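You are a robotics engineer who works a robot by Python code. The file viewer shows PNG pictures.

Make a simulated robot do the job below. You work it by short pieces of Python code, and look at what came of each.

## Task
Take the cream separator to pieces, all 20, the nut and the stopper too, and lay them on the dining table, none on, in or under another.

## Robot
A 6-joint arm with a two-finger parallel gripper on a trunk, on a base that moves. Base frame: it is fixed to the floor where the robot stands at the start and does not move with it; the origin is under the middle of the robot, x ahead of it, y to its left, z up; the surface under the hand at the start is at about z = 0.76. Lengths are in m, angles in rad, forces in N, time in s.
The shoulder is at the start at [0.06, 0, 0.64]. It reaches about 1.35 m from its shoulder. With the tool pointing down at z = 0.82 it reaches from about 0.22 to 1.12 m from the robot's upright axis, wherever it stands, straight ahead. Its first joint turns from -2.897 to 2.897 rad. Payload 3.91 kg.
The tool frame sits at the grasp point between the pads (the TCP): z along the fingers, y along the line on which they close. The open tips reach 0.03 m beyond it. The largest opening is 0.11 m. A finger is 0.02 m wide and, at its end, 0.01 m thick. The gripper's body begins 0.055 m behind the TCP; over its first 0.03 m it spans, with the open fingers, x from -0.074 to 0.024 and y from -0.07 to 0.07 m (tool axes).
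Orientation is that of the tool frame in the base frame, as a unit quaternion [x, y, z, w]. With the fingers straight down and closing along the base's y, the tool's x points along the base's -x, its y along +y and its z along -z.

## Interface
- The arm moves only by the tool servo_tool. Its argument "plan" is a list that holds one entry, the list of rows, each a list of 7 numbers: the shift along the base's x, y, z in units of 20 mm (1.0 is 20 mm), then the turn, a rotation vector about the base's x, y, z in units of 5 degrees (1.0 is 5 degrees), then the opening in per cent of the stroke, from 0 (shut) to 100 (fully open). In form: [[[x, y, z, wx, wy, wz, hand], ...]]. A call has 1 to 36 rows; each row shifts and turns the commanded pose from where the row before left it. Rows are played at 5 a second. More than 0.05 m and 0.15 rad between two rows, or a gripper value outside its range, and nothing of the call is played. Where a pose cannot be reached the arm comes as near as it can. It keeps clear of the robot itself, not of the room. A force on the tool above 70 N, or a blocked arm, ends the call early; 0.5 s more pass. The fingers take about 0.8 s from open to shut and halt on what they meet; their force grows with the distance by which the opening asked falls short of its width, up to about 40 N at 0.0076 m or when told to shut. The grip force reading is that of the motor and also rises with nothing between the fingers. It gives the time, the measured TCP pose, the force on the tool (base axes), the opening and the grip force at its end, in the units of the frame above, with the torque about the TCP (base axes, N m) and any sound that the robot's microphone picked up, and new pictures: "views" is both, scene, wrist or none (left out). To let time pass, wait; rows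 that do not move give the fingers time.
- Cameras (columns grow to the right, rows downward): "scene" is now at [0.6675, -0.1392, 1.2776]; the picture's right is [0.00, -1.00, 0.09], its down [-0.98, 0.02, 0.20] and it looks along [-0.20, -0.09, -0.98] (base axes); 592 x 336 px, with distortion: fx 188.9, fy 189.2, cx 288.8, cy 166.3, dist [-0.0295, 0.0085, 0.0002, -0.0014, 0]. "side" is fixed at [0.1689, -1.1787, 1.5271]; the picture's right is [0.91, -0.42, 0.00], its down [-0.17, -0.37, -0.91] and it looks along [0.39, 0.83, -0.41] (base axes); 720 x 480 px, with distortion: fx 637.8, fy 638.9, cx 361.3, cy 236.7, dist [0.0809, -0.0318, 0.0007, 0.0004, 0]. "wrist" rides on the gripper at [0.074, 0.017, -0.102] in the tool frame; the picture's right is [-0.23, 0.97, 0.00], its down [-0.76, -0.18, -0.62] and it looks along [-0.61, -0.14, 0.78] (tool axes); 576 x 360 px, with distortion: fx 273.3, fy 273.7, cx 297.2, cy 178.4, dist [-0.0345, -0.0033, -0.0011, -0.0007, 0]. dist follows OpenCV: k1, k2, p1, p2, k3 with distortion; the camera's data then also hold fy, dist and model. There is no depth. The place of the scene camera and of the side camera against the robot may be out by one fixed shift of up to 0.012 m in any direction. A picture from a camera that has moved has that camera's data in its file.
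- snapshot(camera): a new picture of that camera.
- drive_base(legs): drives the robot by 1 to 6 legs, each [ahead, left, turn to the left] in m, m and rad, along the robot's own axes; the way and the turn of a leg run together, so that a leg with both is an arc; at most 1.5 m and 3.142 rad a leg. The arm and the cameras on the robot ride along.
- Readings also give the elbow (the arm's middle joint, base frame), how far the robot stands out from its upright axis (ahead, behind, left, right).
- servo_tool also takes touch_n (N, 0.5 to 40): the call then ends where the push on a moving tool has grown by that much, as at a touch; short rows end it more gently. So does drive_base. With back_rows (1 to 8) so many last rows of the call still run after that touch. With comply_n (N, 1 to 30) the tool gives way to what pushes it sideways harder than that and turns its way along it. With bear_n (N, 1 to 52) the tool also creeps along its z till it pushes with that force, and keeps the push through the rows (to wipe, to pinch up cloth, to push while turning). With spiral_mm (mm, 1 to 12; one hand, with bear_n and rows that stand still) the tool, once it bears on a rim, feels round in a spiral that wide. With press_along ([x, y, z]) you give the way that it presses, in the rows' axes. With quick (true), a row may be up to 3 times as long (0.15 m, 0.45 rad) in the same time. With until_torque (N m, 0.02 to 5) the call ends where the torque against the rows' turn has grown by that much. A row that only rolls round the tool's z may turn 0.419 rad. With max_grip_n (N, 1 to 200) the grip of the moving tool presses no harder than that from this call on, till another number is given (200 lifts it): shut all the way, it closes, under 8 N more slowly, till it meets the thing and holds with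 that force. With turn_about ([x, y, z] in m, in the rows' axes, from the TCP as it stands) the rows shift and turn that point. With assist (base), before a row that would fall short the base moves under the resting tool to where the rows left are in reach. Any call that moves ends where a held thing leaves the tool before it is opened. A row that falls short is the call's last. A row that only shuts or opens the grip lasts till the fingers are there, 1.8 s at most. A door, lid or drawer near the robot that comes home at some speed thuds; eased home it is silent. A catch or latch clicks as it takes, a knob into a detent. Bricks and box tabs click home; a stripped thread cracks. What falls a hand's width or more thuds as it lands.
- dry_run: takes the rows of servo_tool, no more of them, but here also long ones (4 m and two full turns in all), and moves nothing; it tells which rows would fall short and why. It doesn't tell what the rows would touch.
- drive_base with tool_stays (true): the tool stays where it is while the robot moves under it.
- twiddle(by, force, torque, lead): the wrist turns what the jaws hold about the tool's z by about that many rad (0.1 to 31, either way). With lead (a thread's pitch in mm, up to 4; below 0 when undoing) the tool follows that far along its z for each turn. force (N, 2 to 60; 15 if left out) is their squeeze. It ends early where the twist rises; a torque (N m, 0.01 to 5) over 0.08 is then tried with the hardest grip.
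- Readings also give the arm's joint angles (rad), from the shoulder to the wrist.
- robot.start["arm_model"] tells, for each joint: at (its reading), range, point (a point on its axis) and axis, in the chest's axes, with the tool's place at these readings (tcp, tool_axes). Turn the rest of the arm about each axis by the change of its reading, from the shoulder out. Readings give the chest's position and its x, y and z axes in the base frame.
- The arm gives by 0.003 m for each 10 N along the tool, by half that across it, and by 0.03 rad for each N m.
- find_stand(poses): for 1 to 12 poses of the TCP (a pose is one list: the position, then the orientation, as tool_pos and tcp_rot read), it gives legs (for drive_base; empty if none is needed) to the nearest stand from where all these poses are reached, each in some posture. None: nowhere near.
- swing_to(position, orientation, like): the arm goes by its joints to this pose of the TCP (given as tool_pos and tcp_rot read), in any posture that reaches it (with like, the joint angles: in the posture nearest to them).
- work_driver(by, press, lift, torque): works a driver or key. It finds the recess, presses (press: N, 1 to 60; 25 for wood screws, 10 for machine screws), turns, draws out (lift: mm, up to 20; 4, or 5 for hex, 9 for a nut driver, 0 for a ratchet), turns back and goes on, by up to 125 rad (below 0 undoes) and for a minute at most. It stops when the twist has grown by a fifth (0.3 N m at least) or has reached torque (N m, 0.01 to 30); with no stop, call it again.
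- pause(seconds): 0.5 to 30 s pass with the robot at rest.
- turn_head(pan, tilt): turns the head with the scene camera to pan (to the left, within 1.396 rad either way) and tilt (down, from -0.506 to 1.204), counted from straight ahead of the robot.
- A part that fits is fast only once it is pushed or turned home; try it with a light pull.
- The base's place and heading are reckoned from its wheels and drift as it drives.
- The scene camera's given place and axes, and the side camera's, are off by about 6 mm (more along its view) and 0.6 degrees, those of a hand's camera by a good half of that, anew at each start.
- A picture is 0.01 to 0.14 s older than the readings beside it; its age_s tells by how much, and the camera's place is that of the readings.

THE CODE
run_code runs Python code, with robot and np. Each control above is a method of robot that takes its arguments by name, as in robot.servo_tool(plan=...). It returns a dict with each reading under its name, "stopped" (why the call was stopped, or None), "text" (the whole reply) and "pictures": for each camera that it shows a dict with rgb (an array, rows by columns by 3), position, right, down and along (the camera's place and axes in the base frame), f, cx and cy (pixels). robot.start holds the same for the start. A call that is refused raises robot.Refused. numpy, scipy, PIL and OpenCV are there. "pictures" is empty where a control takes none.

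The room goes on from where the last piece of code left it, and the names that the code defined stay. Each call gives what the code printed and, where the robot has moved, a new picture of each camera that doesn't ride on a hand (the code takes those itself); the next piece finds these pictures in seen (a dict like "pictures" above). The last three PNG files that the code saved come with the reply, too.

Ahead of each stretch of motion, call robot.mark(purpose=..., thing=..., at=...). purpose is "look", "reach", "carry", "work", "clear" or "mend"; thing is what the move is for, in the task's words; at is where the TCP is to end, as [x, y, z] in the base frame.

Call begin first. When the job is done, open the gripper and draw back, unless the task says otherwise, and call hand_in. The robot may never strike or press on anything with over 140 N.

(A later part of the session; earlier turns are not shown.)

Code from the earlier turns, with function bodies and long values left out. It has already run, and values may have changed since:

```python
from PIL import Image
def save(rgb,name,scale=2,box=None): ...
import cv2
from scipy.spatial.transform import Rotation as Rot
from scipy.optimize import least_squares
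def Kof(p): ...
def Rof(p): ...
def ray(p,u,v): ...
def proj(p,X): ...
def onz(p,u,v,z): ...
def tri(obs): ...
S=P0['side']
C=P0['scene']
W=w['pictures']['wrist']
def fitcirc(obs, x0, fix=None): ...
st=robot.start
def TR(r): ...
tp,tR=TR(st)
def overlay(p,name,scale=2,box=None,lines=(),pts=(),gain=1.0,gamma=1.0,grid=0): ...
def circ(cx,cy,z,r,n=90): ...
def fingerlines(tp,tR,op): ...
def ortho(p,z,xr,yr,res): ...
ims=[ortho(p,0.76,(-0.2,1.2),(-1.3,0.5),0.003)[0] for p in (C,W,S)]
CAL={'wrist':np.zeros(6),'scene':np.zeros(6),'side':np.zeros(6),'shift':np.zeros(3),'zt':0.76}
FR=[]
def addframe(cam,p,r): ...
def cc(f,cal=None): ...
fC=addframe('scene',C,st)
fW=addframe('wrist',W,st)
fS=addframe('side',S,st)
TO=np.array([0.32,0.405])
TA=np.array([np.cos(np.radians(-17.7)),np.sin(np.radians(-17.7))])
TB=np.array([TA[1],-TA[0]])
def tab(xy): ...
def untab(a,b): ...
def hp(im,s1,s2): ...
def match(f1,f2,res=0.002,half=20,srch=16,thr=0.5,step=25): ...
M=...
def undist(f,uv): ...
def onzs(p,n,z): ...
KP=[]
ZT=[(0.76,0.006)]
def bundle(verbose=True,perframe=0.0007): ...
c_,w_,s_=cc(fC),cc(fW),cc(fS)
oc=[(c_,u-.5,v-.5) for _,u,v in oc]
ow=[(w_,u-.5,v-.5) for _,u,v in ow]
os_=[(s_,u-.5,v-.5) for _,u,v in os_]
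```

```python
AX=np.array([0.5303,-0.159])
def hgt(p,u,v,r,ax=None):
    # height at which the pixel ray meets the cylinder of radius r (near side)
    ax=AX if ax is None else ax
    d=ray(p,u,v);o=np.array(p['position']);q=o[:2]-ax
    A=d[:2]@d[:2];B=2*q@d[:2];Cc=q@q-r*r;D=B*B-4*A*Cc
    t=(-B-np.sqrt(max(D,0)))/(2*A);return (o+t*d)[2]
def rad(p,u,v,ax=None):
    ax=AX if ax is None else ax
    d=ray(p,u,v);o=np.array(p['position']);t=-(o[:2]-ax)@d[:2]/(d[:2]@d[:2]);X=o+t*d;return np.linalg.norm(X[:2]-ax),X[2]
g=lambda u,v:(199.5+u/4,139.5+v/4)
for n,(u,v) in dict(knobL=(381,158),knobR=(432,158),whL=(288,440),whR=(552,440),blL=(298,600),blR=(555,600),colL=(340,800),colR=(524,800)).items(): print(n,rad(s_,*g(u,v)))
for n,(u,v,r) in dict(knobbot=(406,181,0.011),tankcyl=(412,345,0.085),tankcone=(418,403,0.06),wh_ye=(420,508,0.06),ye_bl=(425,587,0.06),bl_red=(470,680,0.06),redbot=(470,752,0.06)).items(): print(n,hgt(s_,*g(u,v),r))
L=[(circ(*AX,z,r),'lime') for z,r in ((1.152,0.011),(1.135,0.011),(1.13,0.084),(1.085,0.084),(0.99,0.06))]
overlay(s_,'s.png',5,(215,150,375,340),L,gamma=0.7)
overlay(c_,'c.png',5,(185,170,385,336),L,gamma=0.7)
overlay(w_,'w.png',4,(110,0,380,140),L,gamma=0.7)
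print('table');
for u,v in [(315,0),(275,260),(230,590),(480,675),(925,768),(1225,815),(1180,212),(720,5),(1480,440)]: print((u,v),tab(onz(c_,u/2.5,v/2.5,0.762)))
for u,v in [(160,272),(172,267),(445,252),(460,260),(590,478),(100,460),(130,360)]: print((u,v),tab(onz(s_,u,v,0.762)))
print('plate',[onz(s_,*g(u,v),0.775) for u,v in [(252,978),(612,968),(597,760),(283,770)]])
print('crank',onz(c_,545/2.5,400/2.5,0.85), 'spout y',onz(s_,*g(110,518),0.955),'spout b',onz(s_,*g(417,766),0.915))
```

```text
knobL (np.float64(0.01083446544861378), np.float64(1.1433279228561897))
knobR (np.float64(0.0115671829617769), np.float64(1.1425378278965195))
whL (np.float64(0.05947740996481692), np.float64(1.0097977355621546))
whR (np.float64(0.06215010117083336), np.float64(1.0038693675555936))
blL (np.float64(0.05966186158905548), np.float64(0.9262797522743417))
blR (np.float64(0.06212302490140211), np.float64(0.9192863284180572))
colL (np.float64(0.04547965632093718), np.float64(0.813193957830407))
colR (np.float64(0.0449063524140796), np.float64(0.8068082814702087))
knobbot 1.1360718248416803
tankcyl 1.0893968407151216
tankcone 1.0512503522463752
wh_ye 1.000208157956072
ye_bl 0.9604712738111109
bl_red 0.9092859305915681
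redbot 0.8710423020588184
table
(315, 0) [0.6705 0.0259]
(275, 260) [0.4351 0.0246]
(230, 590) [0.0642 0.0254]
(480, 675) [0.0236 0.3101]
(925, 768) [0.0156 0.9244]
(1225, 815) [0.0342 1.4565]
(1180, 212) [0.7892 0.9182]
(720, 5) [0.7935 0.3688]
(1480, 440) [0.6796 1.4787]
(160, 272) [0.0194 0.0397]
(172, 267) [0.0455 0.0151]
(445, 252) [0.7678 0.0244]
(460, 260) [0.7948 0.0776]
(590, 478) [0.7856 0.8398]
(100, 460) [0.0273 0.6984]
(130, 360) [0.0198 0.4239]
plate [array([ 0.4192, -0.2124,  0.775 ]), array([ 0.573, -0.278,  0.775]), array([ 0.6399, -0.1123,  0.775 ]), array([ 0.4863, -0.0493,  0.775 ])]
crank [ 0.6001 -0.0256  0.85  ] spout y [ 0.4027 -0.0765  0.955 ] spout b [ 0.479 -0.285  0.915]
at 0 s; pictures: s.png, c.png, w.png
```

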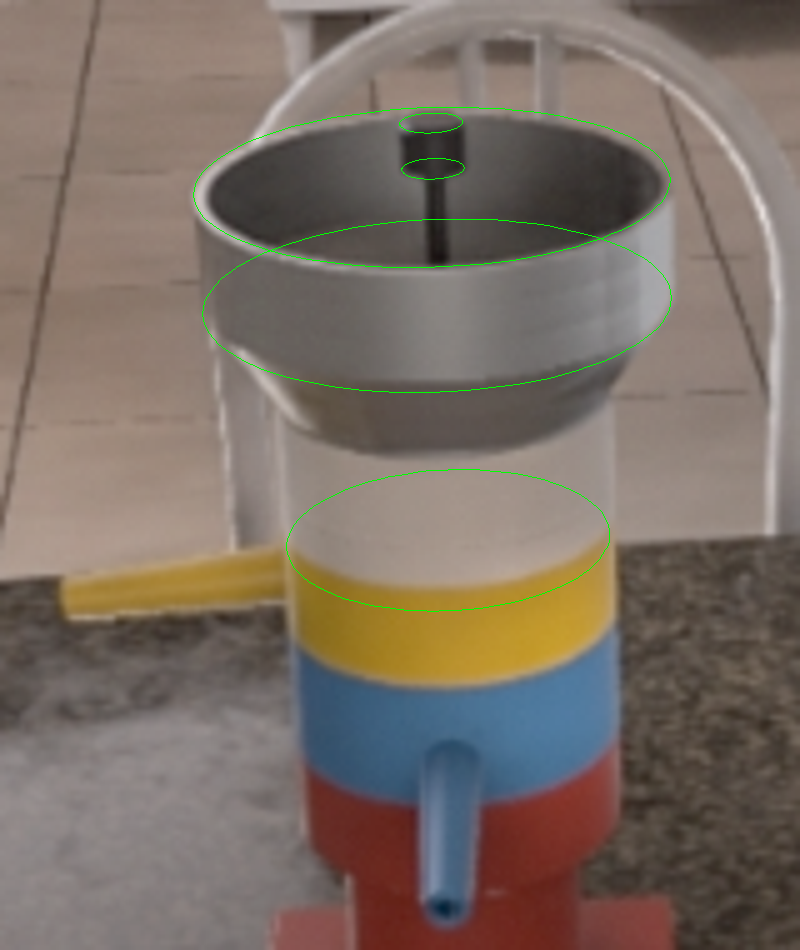

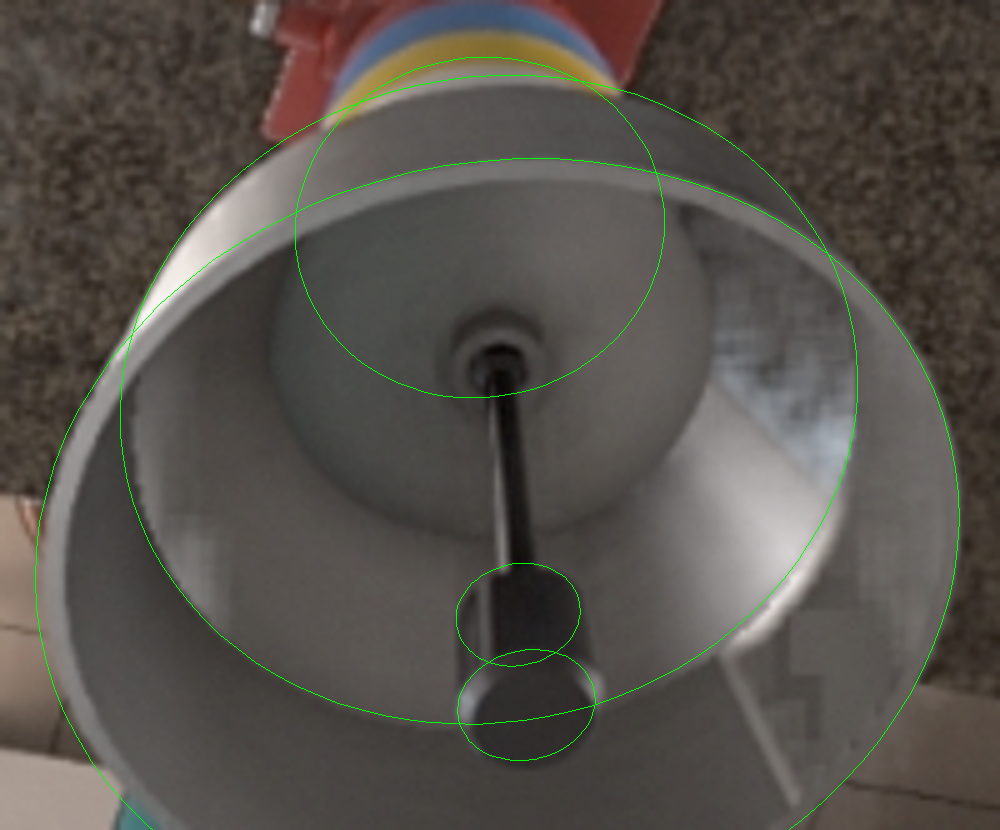

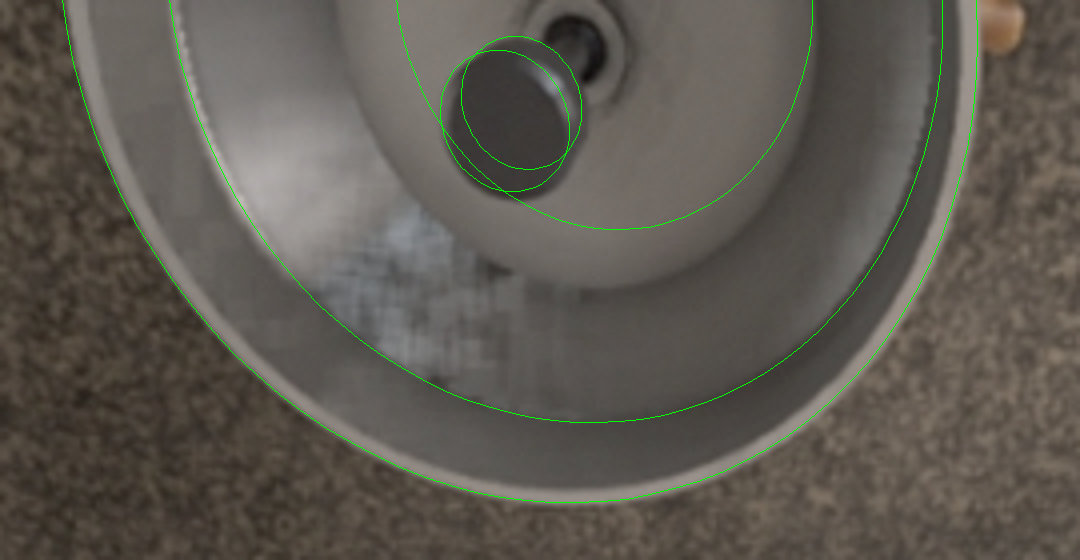

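```python
from scipy.spatial.transform import Slerp
R0=Rot.from_quat([0,1,0,0])
def RT(yaw,tilt=0):
    # yaw (deg) about base z; tilt (deg): fingers lean forward (towards the scene camera's side)
    return Rot.from_euler('z',yaw,degrees=True)*Rot.from_euler('y',-tilt,degrees=True)*R0
LAST=dict(st); OPN=[100.0]
def pct(m): return float(np.clip(m/0.11*100,0,100))
def plan(wps,acc=0.6,p0=None,R_0=None,op0=None):
    # wps: dicts p,R,op(per cent),v (m/s on the way to it),b (blend radius at it)
    p,R=TR(LAST)
    if p0 is not None: p,R=np.array(p0,float),R_0
    Ps=[p];Rs=[R];Os=[OPN[0] if op0 is None else op0];Vs=[];Bs=[0]
    for q in wps:
        Ps.append(np.array(q.get('p',Ps[-1]),float));Rs.append(q.get('R',Rs[-1]));Os.append(q.get('op',Os[-1]));Vs.append(q.get('v',0.2));Bs.append(q.get('b',0.0))
    n=len(Vs);KR=0.33
    Ls=[max(np.linalg.norm(Ps[i+1]-Ps[i]),KR*(Rs[i+1]*Rs[i].inv()).magnitude(),1e-5) for i in range(n)]
    Sx=np.r_[0,np.cumsum(Ls)]
    s=np.linspace(0,Sx[-1],max(200,int(Sx[-1]/0.0005)))
    rv=[(r*R.inv()).as_rotvec() for r in Rs]
    Q=np.c_[np.array(Ps),np.array(rv),np.array(Os)]
    lin=lambda t:np.stack([np.interp(t,Sx,Q[:,k]) for k in range(7)],-1)
    X=lin(s); vmax=np.array([Vs[min(n-1,np.searchsorted(Sx,t,side='right')-1)] for t in s])
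    for i in range(1,n):
        b=min(Bs[i],Ls[i-1]*(0.95 if i==1 else 0.5),Ls[i]*(0.95 if i==n-1 else 0.5))
        d0=(Q[i,:3]-Q[i-1,:3])/Ls[i-1];d1=(Q[i+1,:3]-Q[i,:3])/Ls[i];dd=np.linalg.norm(d1-d0)
        if b>1e-4:
            m=abs(s-Sx[i])<=b;t=((s[m]-Sx[i]+b)/(2*b))[:,None]
            X[m]=(1-t)**2*lin(Sx[i]-b)+2*t*(1-t)*Q[i]+t*t*lin(Sx[i]+b)
            vmax[m]=np.minimum(vmax[m],np.sqrt(acc*2*b/max(dd,1e-3)))
        elif dd>0.2: vmax[np.argmin(abs(s-Sx[i]))]=0.02
    v=vmax.copy();v[0]=v[-1]=0.0;ds=s[1]-s[0]
    for i in range(1,len(s)): v[i]=min(v[i],np.sqrt(v[i-1]**2+2*acc*ds))
    for i in range(len(s)-2,-1,-1): v[i]=min(v[i],np.sqrt(v[i+1]**2+2*acc*0.6*ds))
    t=np.r_[0,np.cumsum(2*ds/(v[1:]+v[:-1]))]
    N=max(1,int(np.ceil(t[-1]/0.2-0.05)))
    while True:
        tt=np.linspace(0,t[-1],N+1)
        Y=np.stack([np.interp(tt,t,X[:,k]) for k in range(7)],-1)
        RR=[Rot.from_rotvec(y[3:6])*R for y in Y]
        rows=[list(np.r_[(Y[i+1,:3]-Y[i,:3])/0.02,np.degrees((RR[i+1]*RR[i].inv()).as_rotvec())/5,np.clip(Y[i+1,6],0,100)]) for i in range(N)]
        a=np.array(rows)
        if np.linalg.norm(a[:,:3],axis=1).max()*0.02<0.0495 and np.linalg.norm(a[:,3:6],axis=1).max()*np.radians(5)<0.148: break
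        N+=1
    return [[float(round(x,4)) for x in r] for r in rows]
def show(r):
    p,R=TR(r); z=R.apply([0,0,1]); y=R.apply([0,1,0])
    print('t=%.1f'%r['time_s'],'p',p,'yaw %.1f'%np.degrees(np.arctan2(-y[0],y[1])),'z',np.round(z,3),'F',r['ft_force'],'T',r['ft_torque'],'op',r['opening'],'g',r['grip_force'],'stop:',r['stopped'])
    known=('time_s','tool_pos','tcp_rot','ft_force','ft_torque','opening','grip_force','elbow','robot x','stands out','chest','head pan','joint angles')
    for l in r['text'].split('\n'):
        if not l.startswith(known): print('   |',l)
def run(rows,**kw):
    global LAST
    assert len(rows)<=36,len(rows)
    r=robot.servo_tool(plan=[rows],**kw); LAST=r; OPN[0]=rows[-1][6]; show(r); return r
def go(wps,acc=0.6,**kw): return run(plan(wps,acc),**kw)
def grip(op,n=1,**kw): return run([[0,0,0,0,0,0,float(op)]]*n,**kw)
def snap(*cams):
    out=[]
    for c in cams:
        r=robot.snapshot(camera=c); out.append(addframe(c,r['pictures'][c],LAST))
    return out
def leanclear(tcp,R=None):
    wpt=np.array(tcp)-0.205*((R or R0).apply([0,0,1]))-np.array([0.06,0,0.64])
    rho=np.hypot(*wpt[:2]);D=np.hypot(rho,wpt[2]);al=np.arccos((0.595**2+D*D-0.549**2)/(2*0.595*D))
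    phi=np.pi/2-np.arctan2(wpt[2],rho)-al; ph=np.arctan(np.tan(phi)*(wpt[:2]@TA)/rho)
    return round(float(0.145*np.cos(ph)-0.122*np.sin(ph)-0.068),3)
Rg=RT(-18.5,65); zt_=Rg.apply([0,0,1])
KN=np.array([0.5309,-0.159,1.144])
pg=KN-0.021*zt_
pre=pg-0.045*zt_+[0,0,0.012]
rows=plan([dict(p=pre+[-0.01,0.003,0.04],R=RT(-15,52),op=55,b=0.04),dict(p=pre,R=Rg,op=50)])
print(len(rows),pre,pg)
print(robot.dry_run(plan=[rows])['text'])
```

```text
12 [ 0.4742 -0.14    1.1839] [ 0.5129 -0.153   1.1529]
every row is in reach
at 0 s; pictures: scene, side
```

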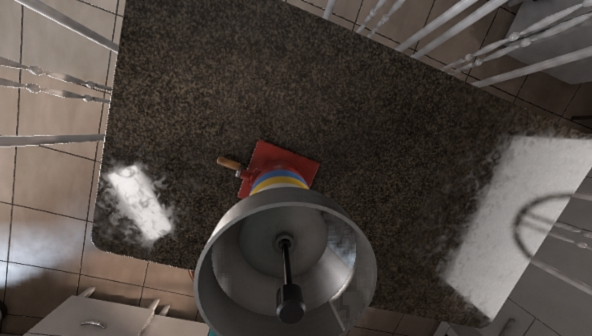

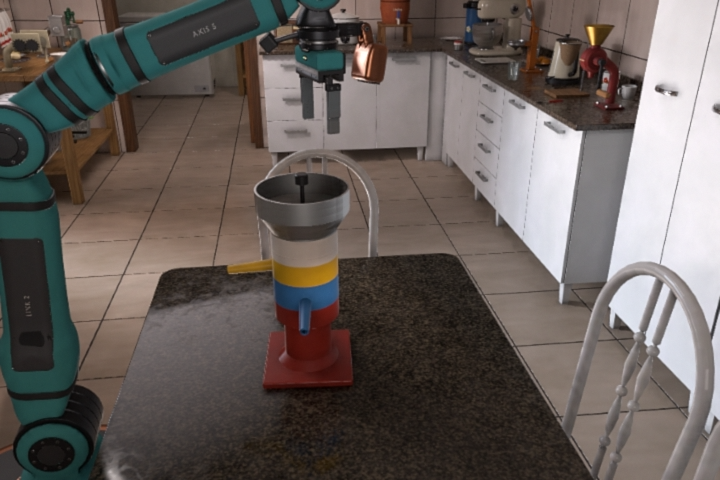

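```python
robot.mark(purpose='reach',thing='stopper',at=list(map(float,pg)))
r=run(rows); print(r['joint angles'])
a,b,c=snap('wrist','scene','side')
L=[(circ(*KN[:2],z,r_),'lime') for z,r_ in ((1.153,0.012),(1.135,0.012))]+[(circ(*AX,1.13,0.084),'lime')]
overlay(cc(a),'w.png',2.2,None,L+fingerlines(*TR(r),r['opening']),gamma=0.7)
overlay(cc(c),'s.png',4,(130,20,400,260),L+fingerlines(*TR(r),r['opening']),gamma=0.7)
print(b['tR'].inv().apply(b['position']-b['tp']))
```

```text
t=3.1 p [ 0.4732 -0.1396  1.1856] yaw -18.1 z [ 0.862 -0.281 -0.422] F [0.6, -1.4, 0.5] T [-0.02, -0.02, 0.01] op 0.0547 g 0.0 stop: None
   | joints allow a turn about the tool's z of: [2.967, -2.967]
[0.333, -0.583, 0.0, 2.035, 0.026, 0.553, -0.03]
[-0.0866 -0.0103 -0.0192]
at 3 s; pictures: scene, side, w.png, s.png
```

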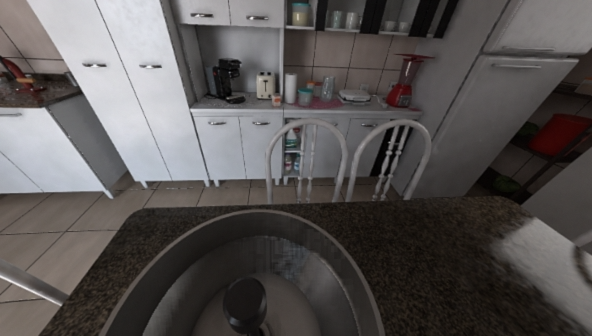

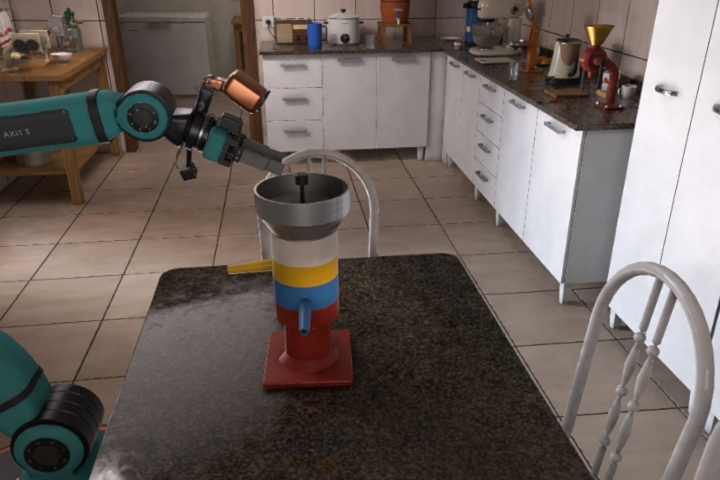

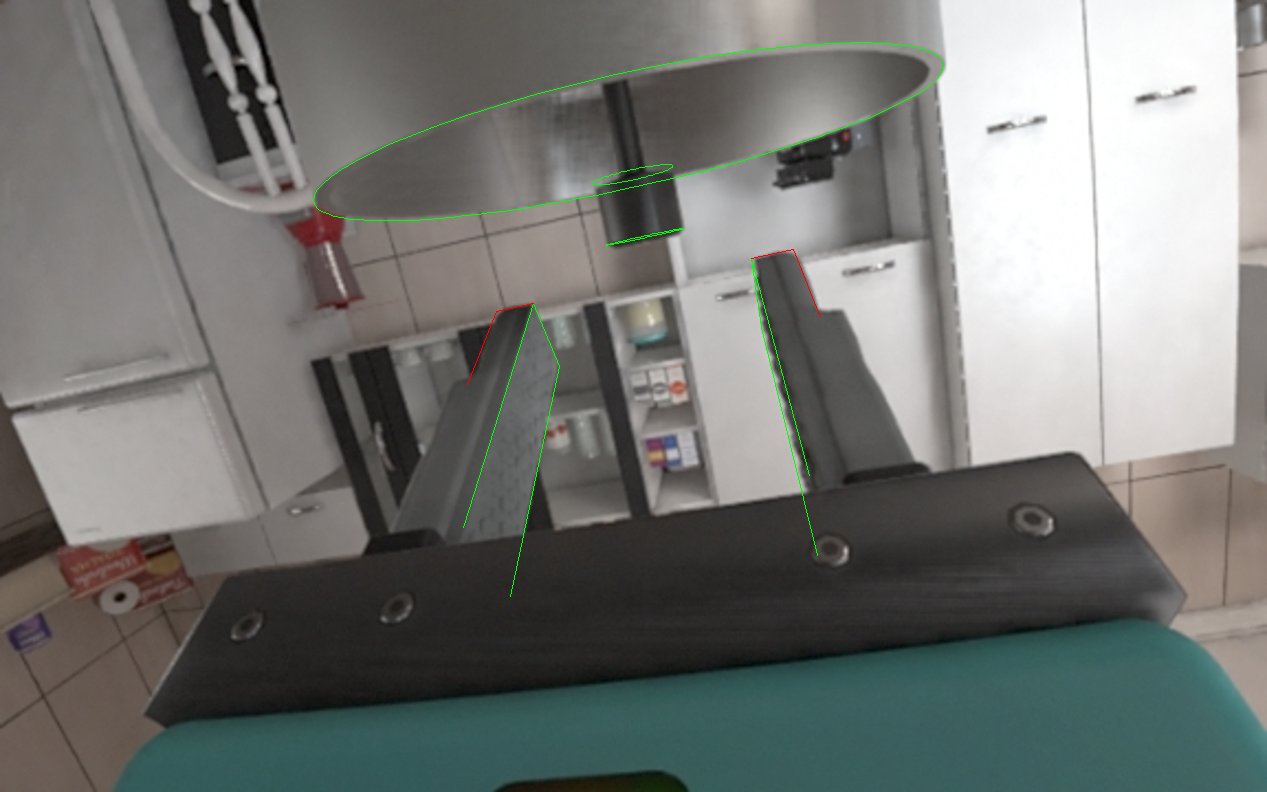

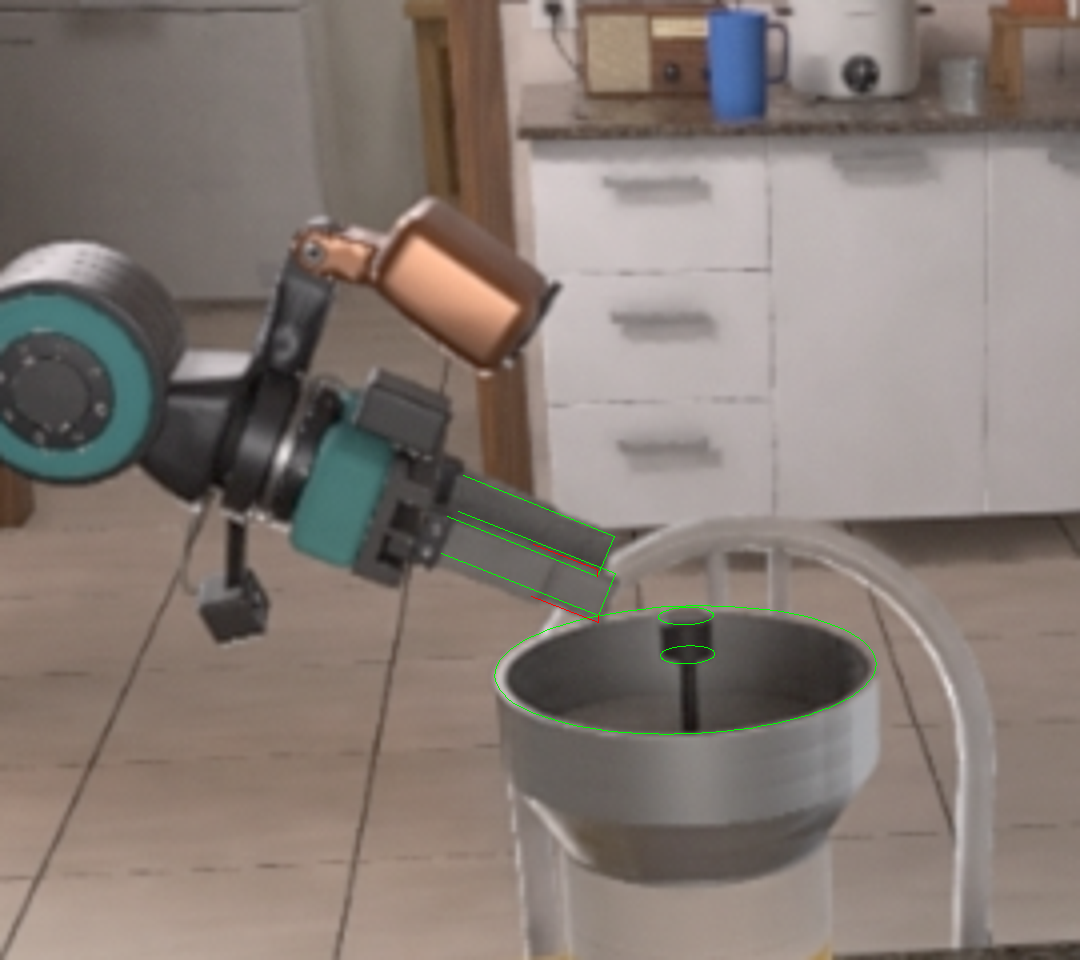

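```python
pg=np.array([0.5310,-0.1586,1.1445])-0.021*zt_
r=go([dict(p=pg,R=Rg,op=42,v=0.08)])
r=grip(0,max_grip_n=25)
```

```text
t=5.3 p [ 0.5126 -0.1532  1.1533] yaw -18.6 z [ 0.858 -0.29  -0.423] F [0.9, -0.3, 0.8] T [0.03, -0.02, 0.0] op 0.0462 g 0.1 stop: None
   | joints allow a turn about the tool's z of: [2.967, -2.967]
t=6.6 p [ 0.5127 -0.1532  1.1528] yaw -18.8 z [ 0.858 -0.293 -0.423] F [2.2, 0.7, -0.1] T [0.07, -0.07, 0.0] op 0.0228 g 23.2 stop: None
   | mean force: [0.2, 0.25, 0.17]
   | joints allow a turn about the tool's z of: [2.967, -2.967]
at 7 s; pictures: scene, side
```

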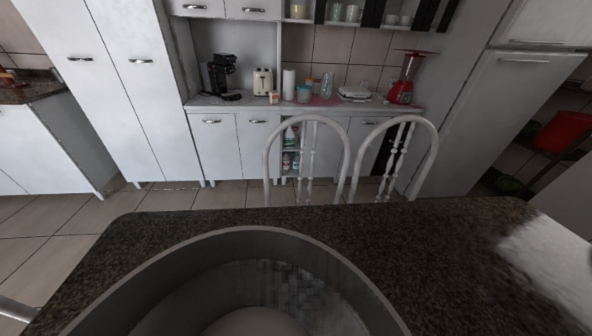

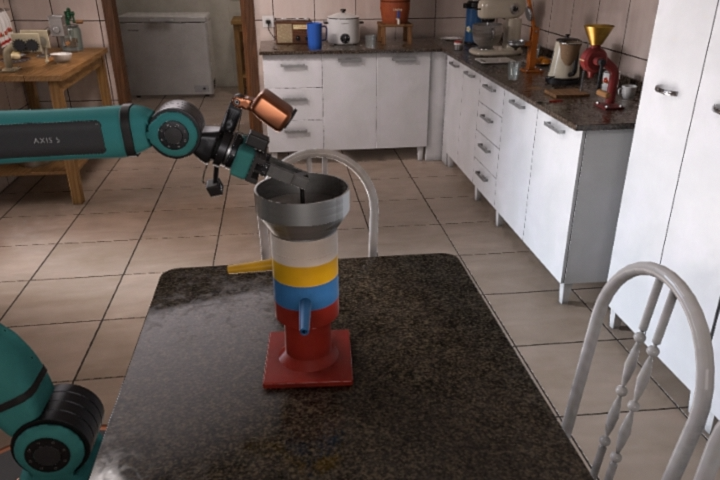

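```python
robot.mark(purpose='carry',thing='stopper',at=[0.60,-0.47,0.795])
p,_=TR(LAST)
r=go([dict(p=p+[0,0,0.03],v=0.06),dict(p=p+[0,0,0.135],v=0.15)])
a,b,c=snap('wrist','scene','side')
overlay(cc(a),'w.png',2,None,gamma=0.7)
overlay(cc(c),'s.png',4,(170,20,400,260),gamma=0.7,grid=20)
```

```text
t=8.9 p [ 0.5138 -0.1529  1.2852] yaw -18.8 z [ 0.859 -0.294 -0.419] F [0.1, 0.0, -5.9] T [0.04, 0.11, 0.07] op 0.0228 g 23.2 stop: None
   | joints allow a turn about the tool's z of: [2.967, -2.967]
at 9 s; pictures: scene, side, w.png, s.png
```

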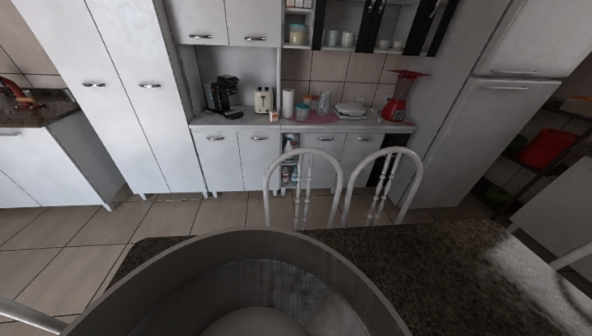

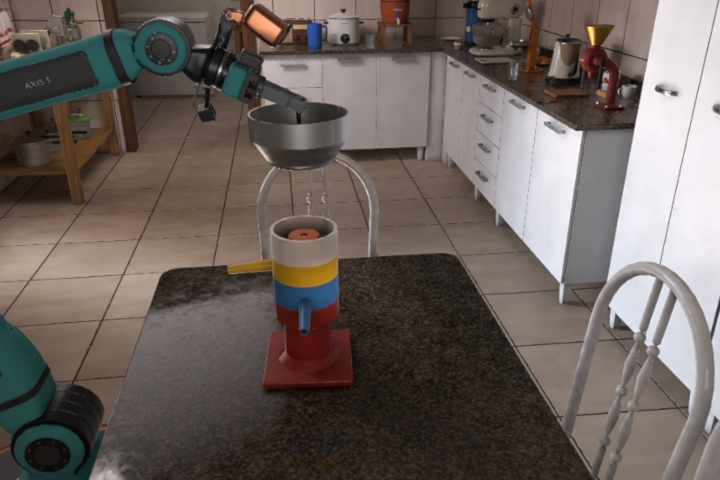

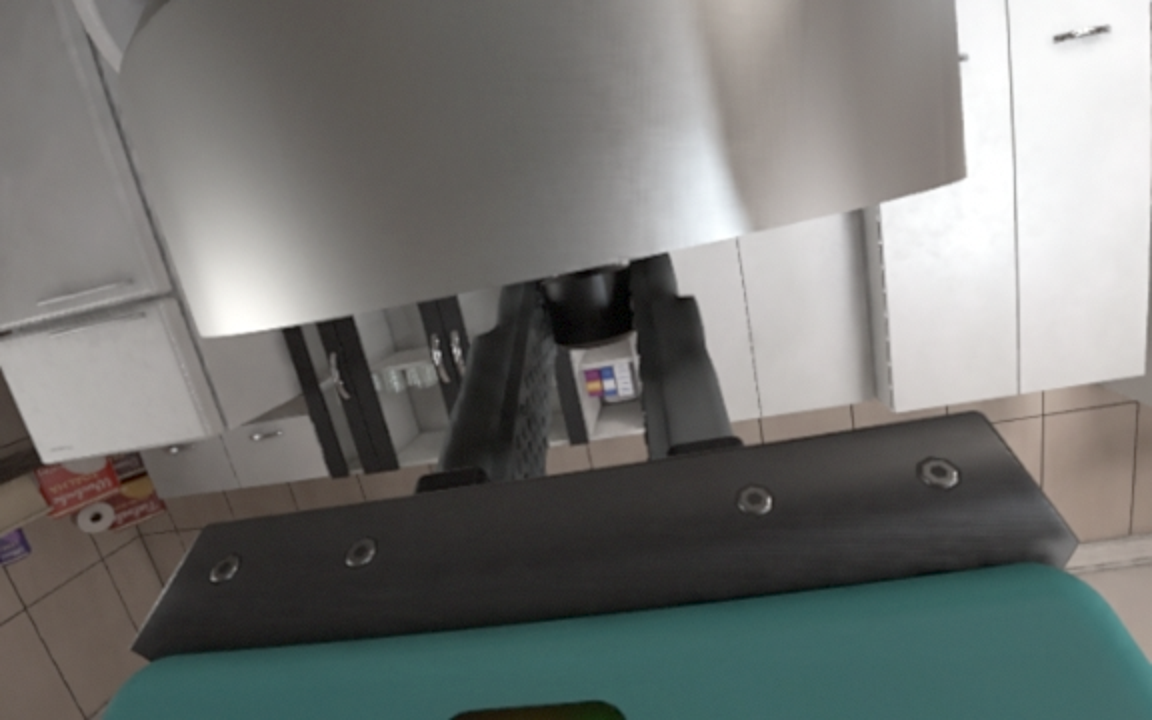

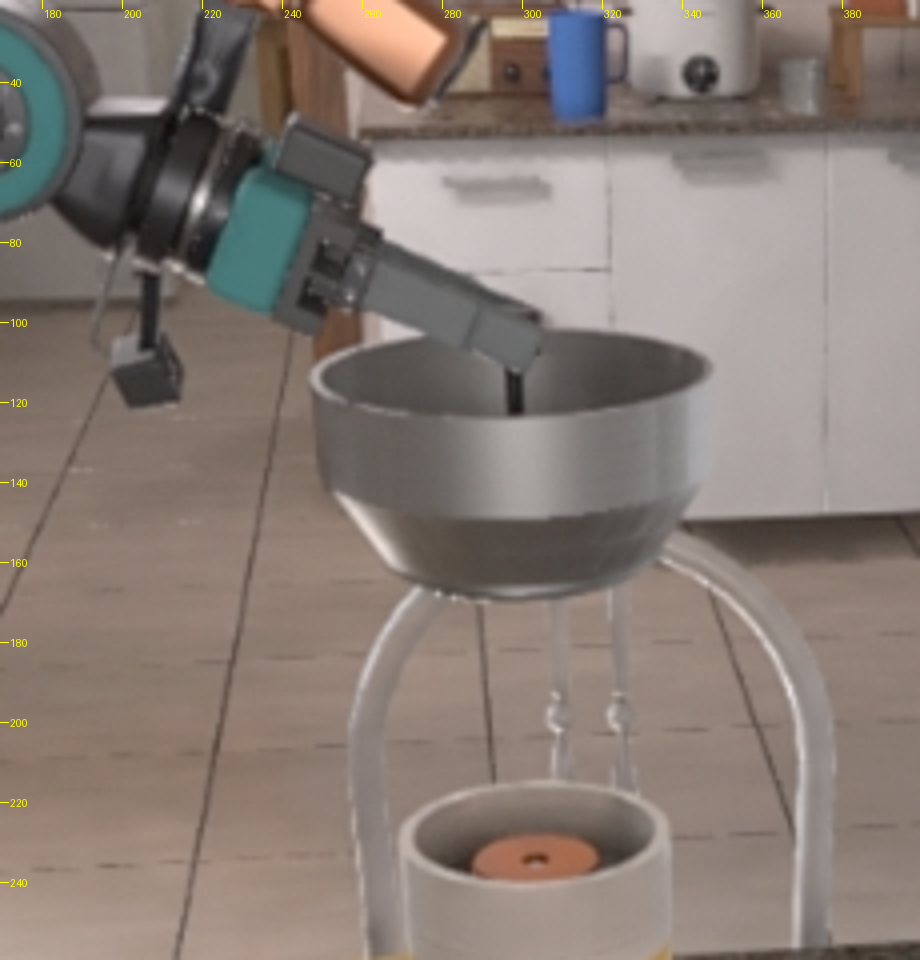

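```python
s2=cc(c); p,R=TR(LAST); kn=p+R.apply([0,0,0.021]); print(kn)
g2=lambda u,v:(169.5+u/4,19.5+v/4)
rim=[(s2,*g2(u,v)) for u,v in [(310,378),(400,408),(510,417),(620,408),(713,370),(620,336),(420,336)]]
b2=cc(b)
print(fitcirc(rim,[kn[0],kn[1],1.26,0.084],fix={3:0.0845}))
print(fitcirc(rim,[kn[0],kn[1],1.26,0.084],fix={0:kn[0],1:kn[1]}))
for n,(u,v) in dict(botL=(395,567),botR=(652,562)).items(): print(n,rad(s2,*g2(u,v),ax=kn[:2]))
for r_ in (0.045,0.05,0.055): print(r_,hgt(s2,*g2(522,600),r_,kn[:2]))
print('float top',rad(s2,*g2(536,860)),rad(s2,*g2(472,861)),rad(s2,*g2(600,858)))
print('chamber',fitcirc([(s2,*g2(u,v)) for u,v in [(400,838),(450,873),(535,884),(620,868),(670,828),(610,790),(535,781),(460,793)]],[*AX,1.05,0.06],fix={0:AX[0],1:AX[1]}))
overlay(s2,'s.png',8,(235,95,360,185),[(circ(*kn[:2],z,r_),'lime') for z,r_ in ((1.2625,0.084),(1.173,0.05))],gamma=0.7,grid=10)
```

```text
[ 0.5318 -0.1591  1.2764]
(array([ 0.5342, -0.1475,  1.2592,  0.0845]), array([ 0.5272, -1.196 , -0.3869, -0.2124,  0.4585, -1.1699, -0.6977]))
(array([ 0.5318, -0.1591,  1.262 ,  0.0837]), array([ 1.4647, -1.0129, -0.3617, -0.3418, -0.5264, -1.3417, -0.6242]))
botL (np.float64(0.05640728432061088), np.float64(1.1779572519138979))
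botR (np.float64(0.05503443916819881), np.float64(1.176661158187414))
0.045 1.1749778267804638
0.05 1.1766108223039118
0.055 1.178243452435086
float top (np.float64(0.0002733564210348028), np.float64(1.0356965527289252)) (np.float64(0.028868972259133947), np.float64(1.0369022305447753)) (np.float64(0.029608760737842882), np.float64(1.0356899772367374))
chamber (array([ 0.5303, -0.159 ,  1.0507,  0.0603]), array([ 0.1678, -0.7336, -0.1728, -0.2637,  0.9379, -0.6815, -0.1818, -0.3346]))
at 9 s; pictures: s.png
```

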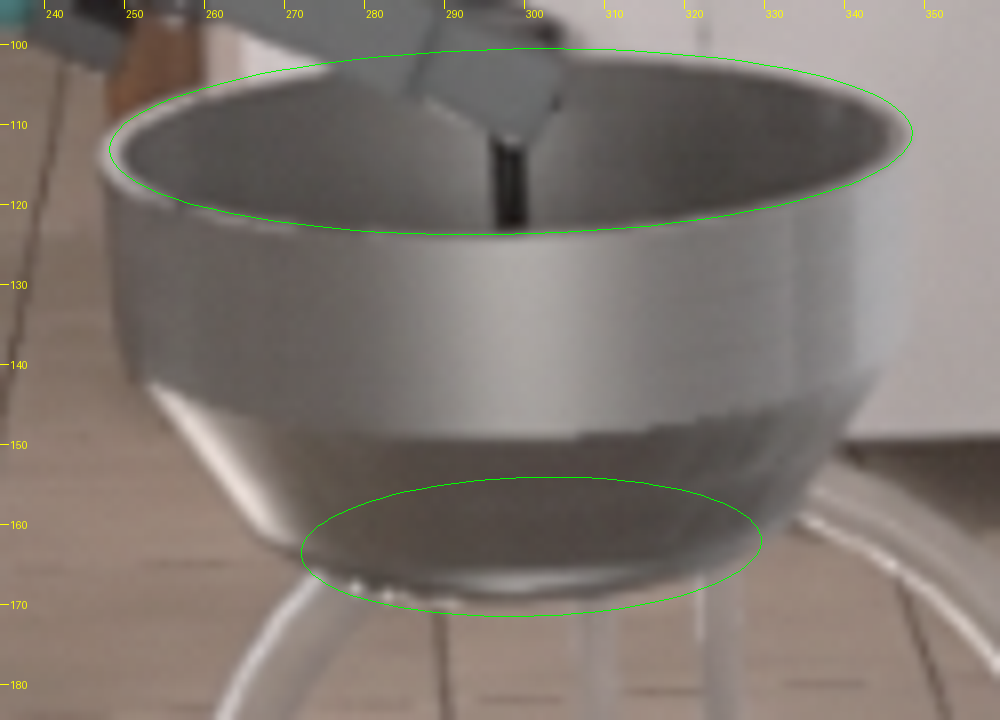

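```python
TK=untab(0.535,0.19); print(TK, leanclear([*TK,0.87]))
tgt=np.r_[TK-0.021*zt_[:2],0.870]
wps=[dict(p=[tgt[0]-0.04,tgt[1]-0.04,1.13],R=Rg,v=0.16,b=0.08),dict(p=tgt+[0,0,0.10],v=0.16,b=0.05),dict(p=tgt+[0,0,0.018],v=0.1)]
rows=plan(wps,acc=0.3); print(len(rows)); d=robot.dry_run(plan=[rows])['text']; print(d)
if d.startswith('every'):
    robot.mark(purpose='carry',thing='tank with the stopper',at=list(map(float,tgt)))
    r=run(rows); print(r['joint angles'])
    a,b,c=snap('wrist','scene','side')
    overlay(cc(c),'s.png',4,(230,150,480,360),[(circ(*TK,0.762,0.053),'lime')],gamma=0.7,grid=20)
```

```text
[0.7719 0.0613] 0.036
23
every row is in reach
t=14.3 p [0.7542 0.0689 0.8895] yaw -18.4 z [ 0.859 -0.286 -0.425] F [0.2, 1.0, -6.4] T [0.04, 0.1, 0.0] op 0.0228 g 23.2 stop: None
   | joints allow a turn about the tool's z of: [1.047, -4.887]
[-0.243, -0.005, 0.0, 2.142, -1.677, 0.511, 1.957]
at 14 s; pictures: scene, side, s.png
```

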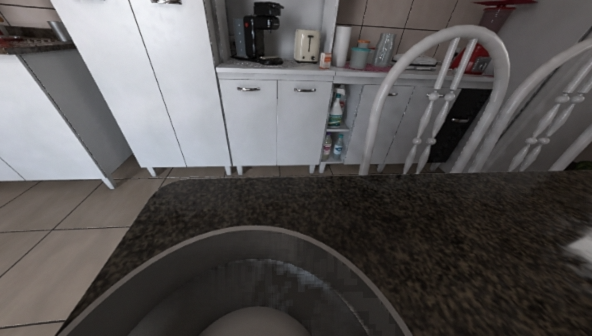

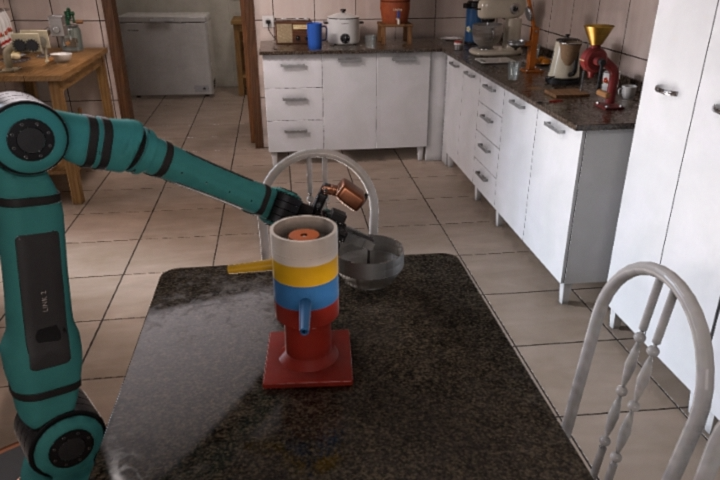

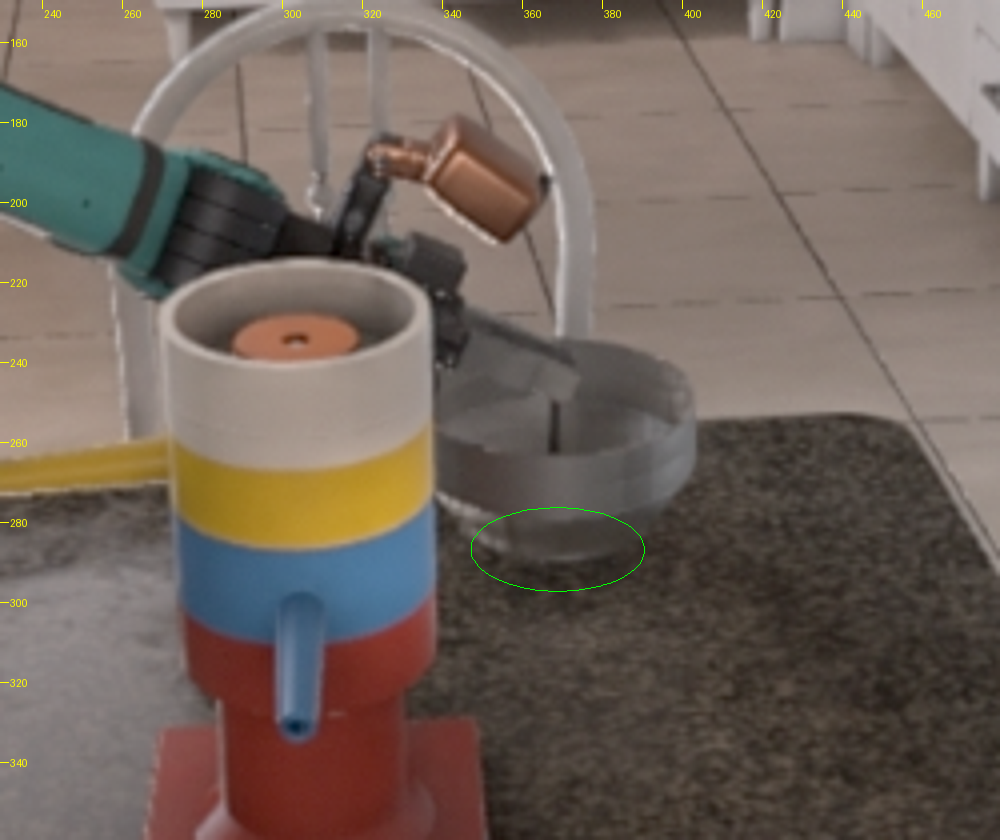

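```python
def lower(dist,fast=0.0,step=0.002,tn=3.0,**kw):
    rows=[]
    if fast>0:
        n=int(np.ceil(fast/0.005)); rows+=[[0,0,-fast/n/0.02,0,0,0,OPN[0]]]*n
    n=int(np.ceil((dist-fast)/step)); rows+=[[0,0,-(dist-fast)/n/0.02,0,0,0,OPN[0]]]*n
    return run(rows,touch_n=tn,**kw)
r=lower(0.030,fast=0.010,tn=3.5)
```

```text
t=16.8 p [0.753  0.0676 0.8684] yaw -18.6 z [ 0.859 -0.289 -0.424] F [1.6, 1.0, -2.1] T [0.04, -0.01, 0.03] op 0.0228 g 23.4 stop: stopped in row 10: the force on the tool changed by as much as was asked; the commanded pose now lies on the row's line, as far along as the tool got
   | joints allow a turn about the tool's z of: [0.873, -5.061]
   | stopped in row 10: the force on the tool changed by as much as was asked; the commanded pose now lies on the row's line, as far along as the tool got
at 17 s; pictures: scene, side
```

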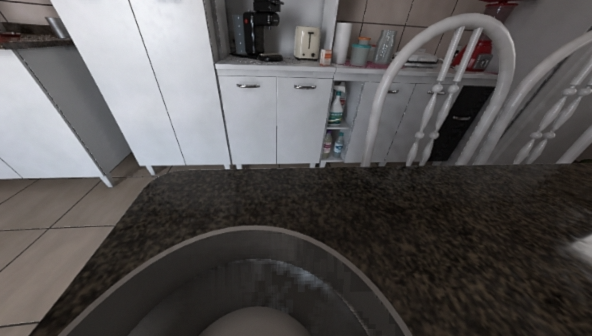

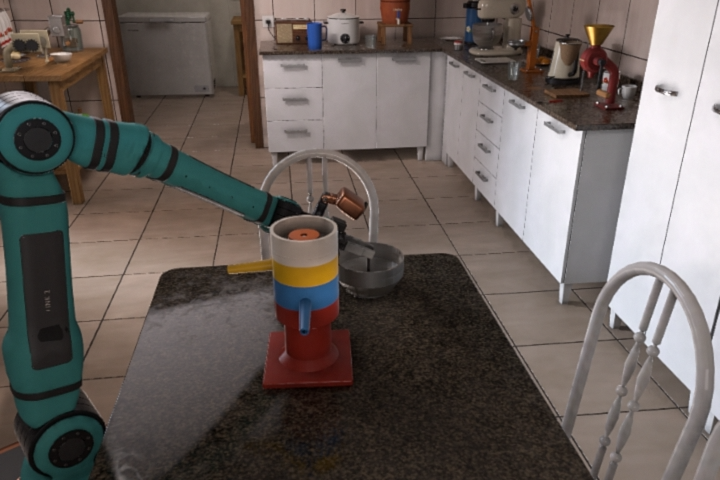

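```python
p,R=TR(LAST); kn=p+R.apply([0,0,0.021])-[0,0,0.0005]; print(kn)
robot.mark(purpose='reach',thing='stopper',at=list(map(float,kn+[0,0,0.020])))
rows=[[0,0,-0.03,0,0,0,0.0],[0,0,0,0,0,0,40.0],[0,0,0,0,0,0,40.0],[0,0,0,0,0,0,40.0]]
rows+=plan([dict(p=kn+[0,0,0.020]+[0,0,0.0006],R=RT(-18.6,0),op=40,v=0.2)],op0=40)
print(robot.dry_run(plan=[rows])['text'])
r=run(rows); print(r['joint angles'])
a,b,c=snap('wrist','scene','side')
L=[(circ(*kn[:2],z,r_),'lime') for z,r_ in ((kn[2]+0.009,0.012),(kn[2]-0.009,0.012),(kn[2]-0.0145,0.084))]
overlay(cc(a),'w.png',3,(100,0,480,260),L+fingerlines(*TR(r),r['opening']),gamma=0.7)
overlay(cc(b),'c.png',2,None,L,gamma=0.7)
```

```text
[0.771  0.0615 0.859 ]
every row is in reach
t=20.6 p [0.7711 0.0606 0.8804] yaw -19.0 z [-0.001  0.006 -1.   ] F [0.4, -0.3, 0.0] T [0.01, 0.05, 0.02] op 0.044 g 0.2 stop: None
   | joints allow a turn about the tool's z of: [2.443, -3.316]
[-0.086, 0.218, 0.0, 1.658, 0.005, 1.262, 0.415]
at 21 s; pictures: scene, side, w.png, c.png
```

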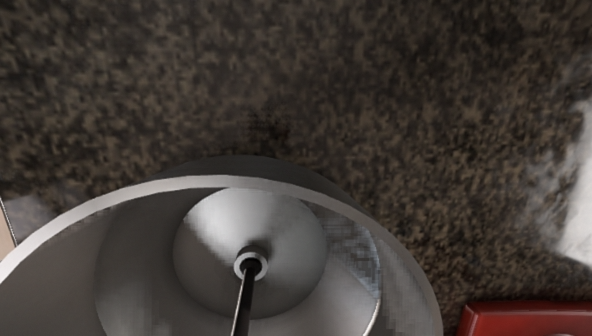

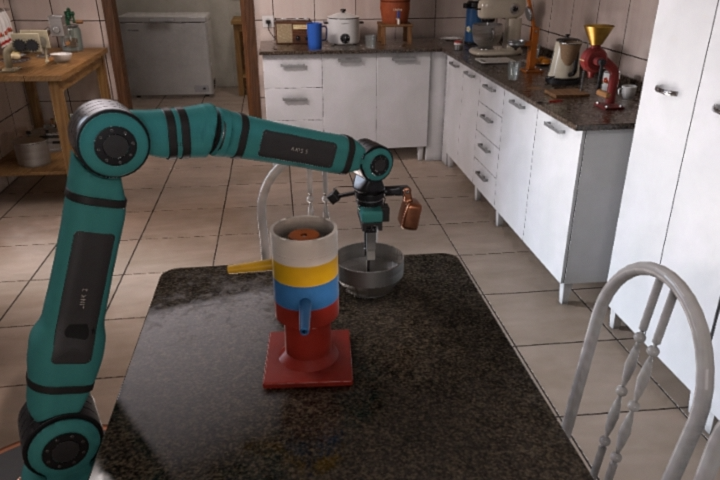

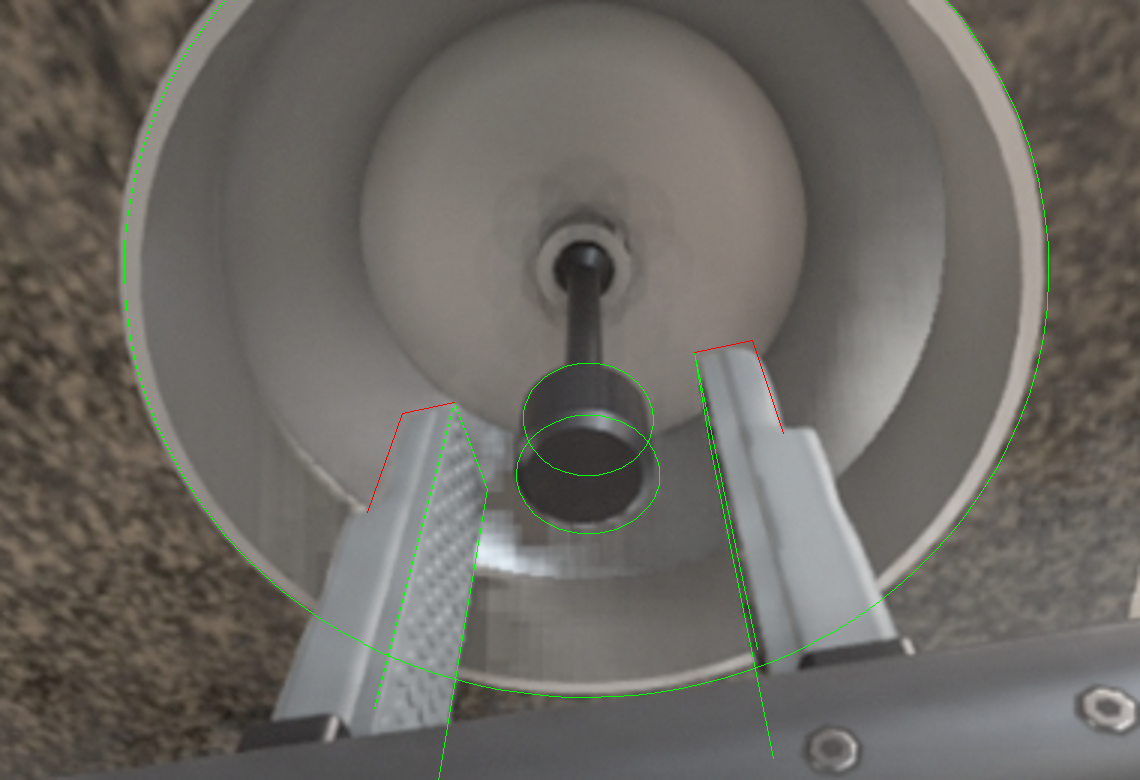

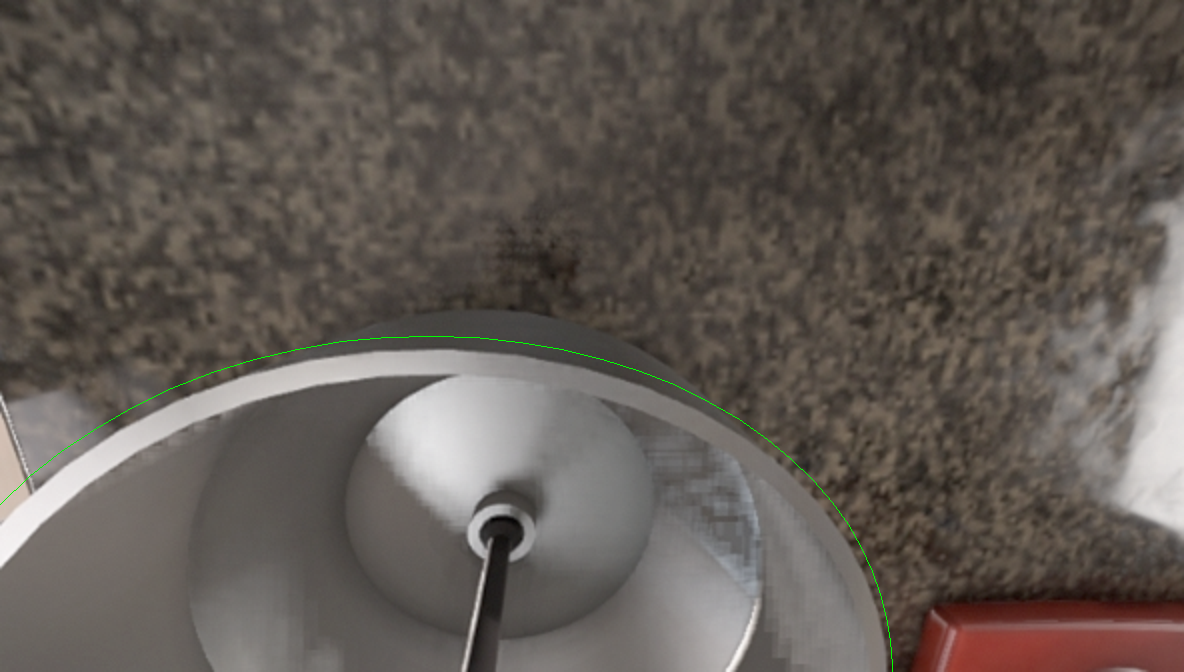

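```python
robot.mark(purpose='work',thing='stopper',at=list(map(float,kn+[0,0,0.020])))
r=run([[0,0.02,0,0,0,0,0.0]],max_grip_n=35)
r=run([[0,0,-0.02,0,0,1.0,0.0]]+[[0,0,0,0,0,2.2,0.0]]*5,until_torque=0.6)
```

```text
t=21.8 p [0.7714 0.061  0.8802] yaw -19.1 z [-0.003  0.007 -1.   ] F [-0.3, 1.1, -0.5] T [0.01, -0.06, 0.02] op 0.0231 g 31.7 stop: None
   | joints allow a turn about the tool's z of: [2.443, -3.316]
t=23.6 p [0.7705 0.0615 0.8799] yaw 41.0 z [-0.006 -0.    -1.   ] F [0.0, -1.9, 0.9] T [-0.01, 0.04, -0.05] op 0.0231 g 31.7 stop: None
   | joints allow a turn about the tool's z of: [3.491, -2.269]
at 24 s; pictures: scene, side
```

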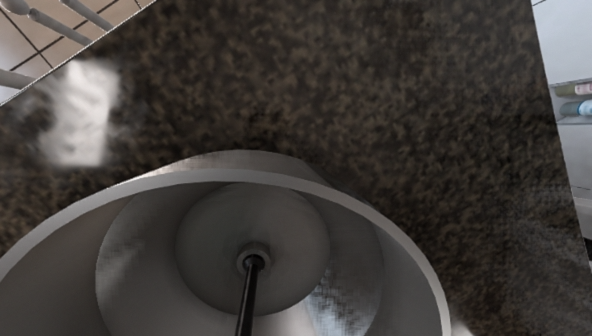

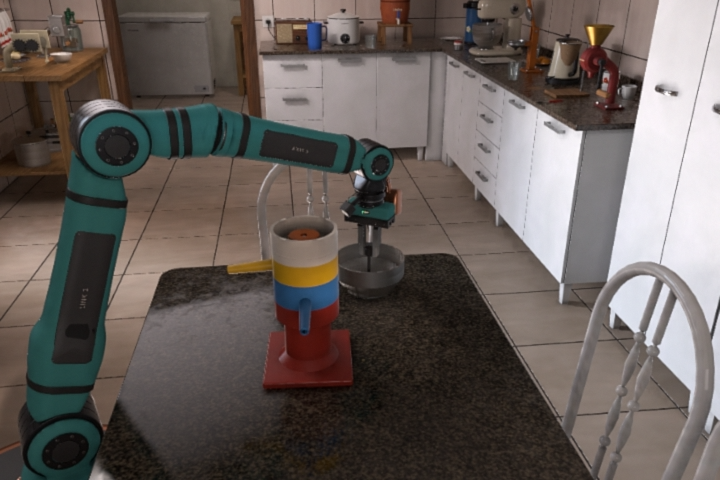

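```python
a0,b0=snap('wrist','scene')
r=run([[0,0,0.1,0,0,0,0.0],[0,0,0.1,0,0,0,0.0],[0,0,0,0,0,0,0.0],[0,0,0,0,0,0,0.0],[0,0,0,0,0,0,0.0]])
a,b=snap('wrist','scene')
im=np.hstack([b0['rgb'][140:336,100:420],b['rgb'][140:336,100:420]]); save(np.clip((im/255.)**0.7*255,0,255),'c.png',2.2)
```

```text
t=24.7 p [0.7713 0.0624 0.8827] yaw 41.0 z [-0.006 -0.    -1.   ] F [-1.0, -0.3, -6.1] T [0.02, 0.0, -0.01] op 0.0231 g 31.4 stop: None
   | mean force: [0.0, 0.03, -5.99]
   | joints allow a turn about the tool's z of: [3.491, -2.269]
at 25 s; pictures: scene, side, c.png
```

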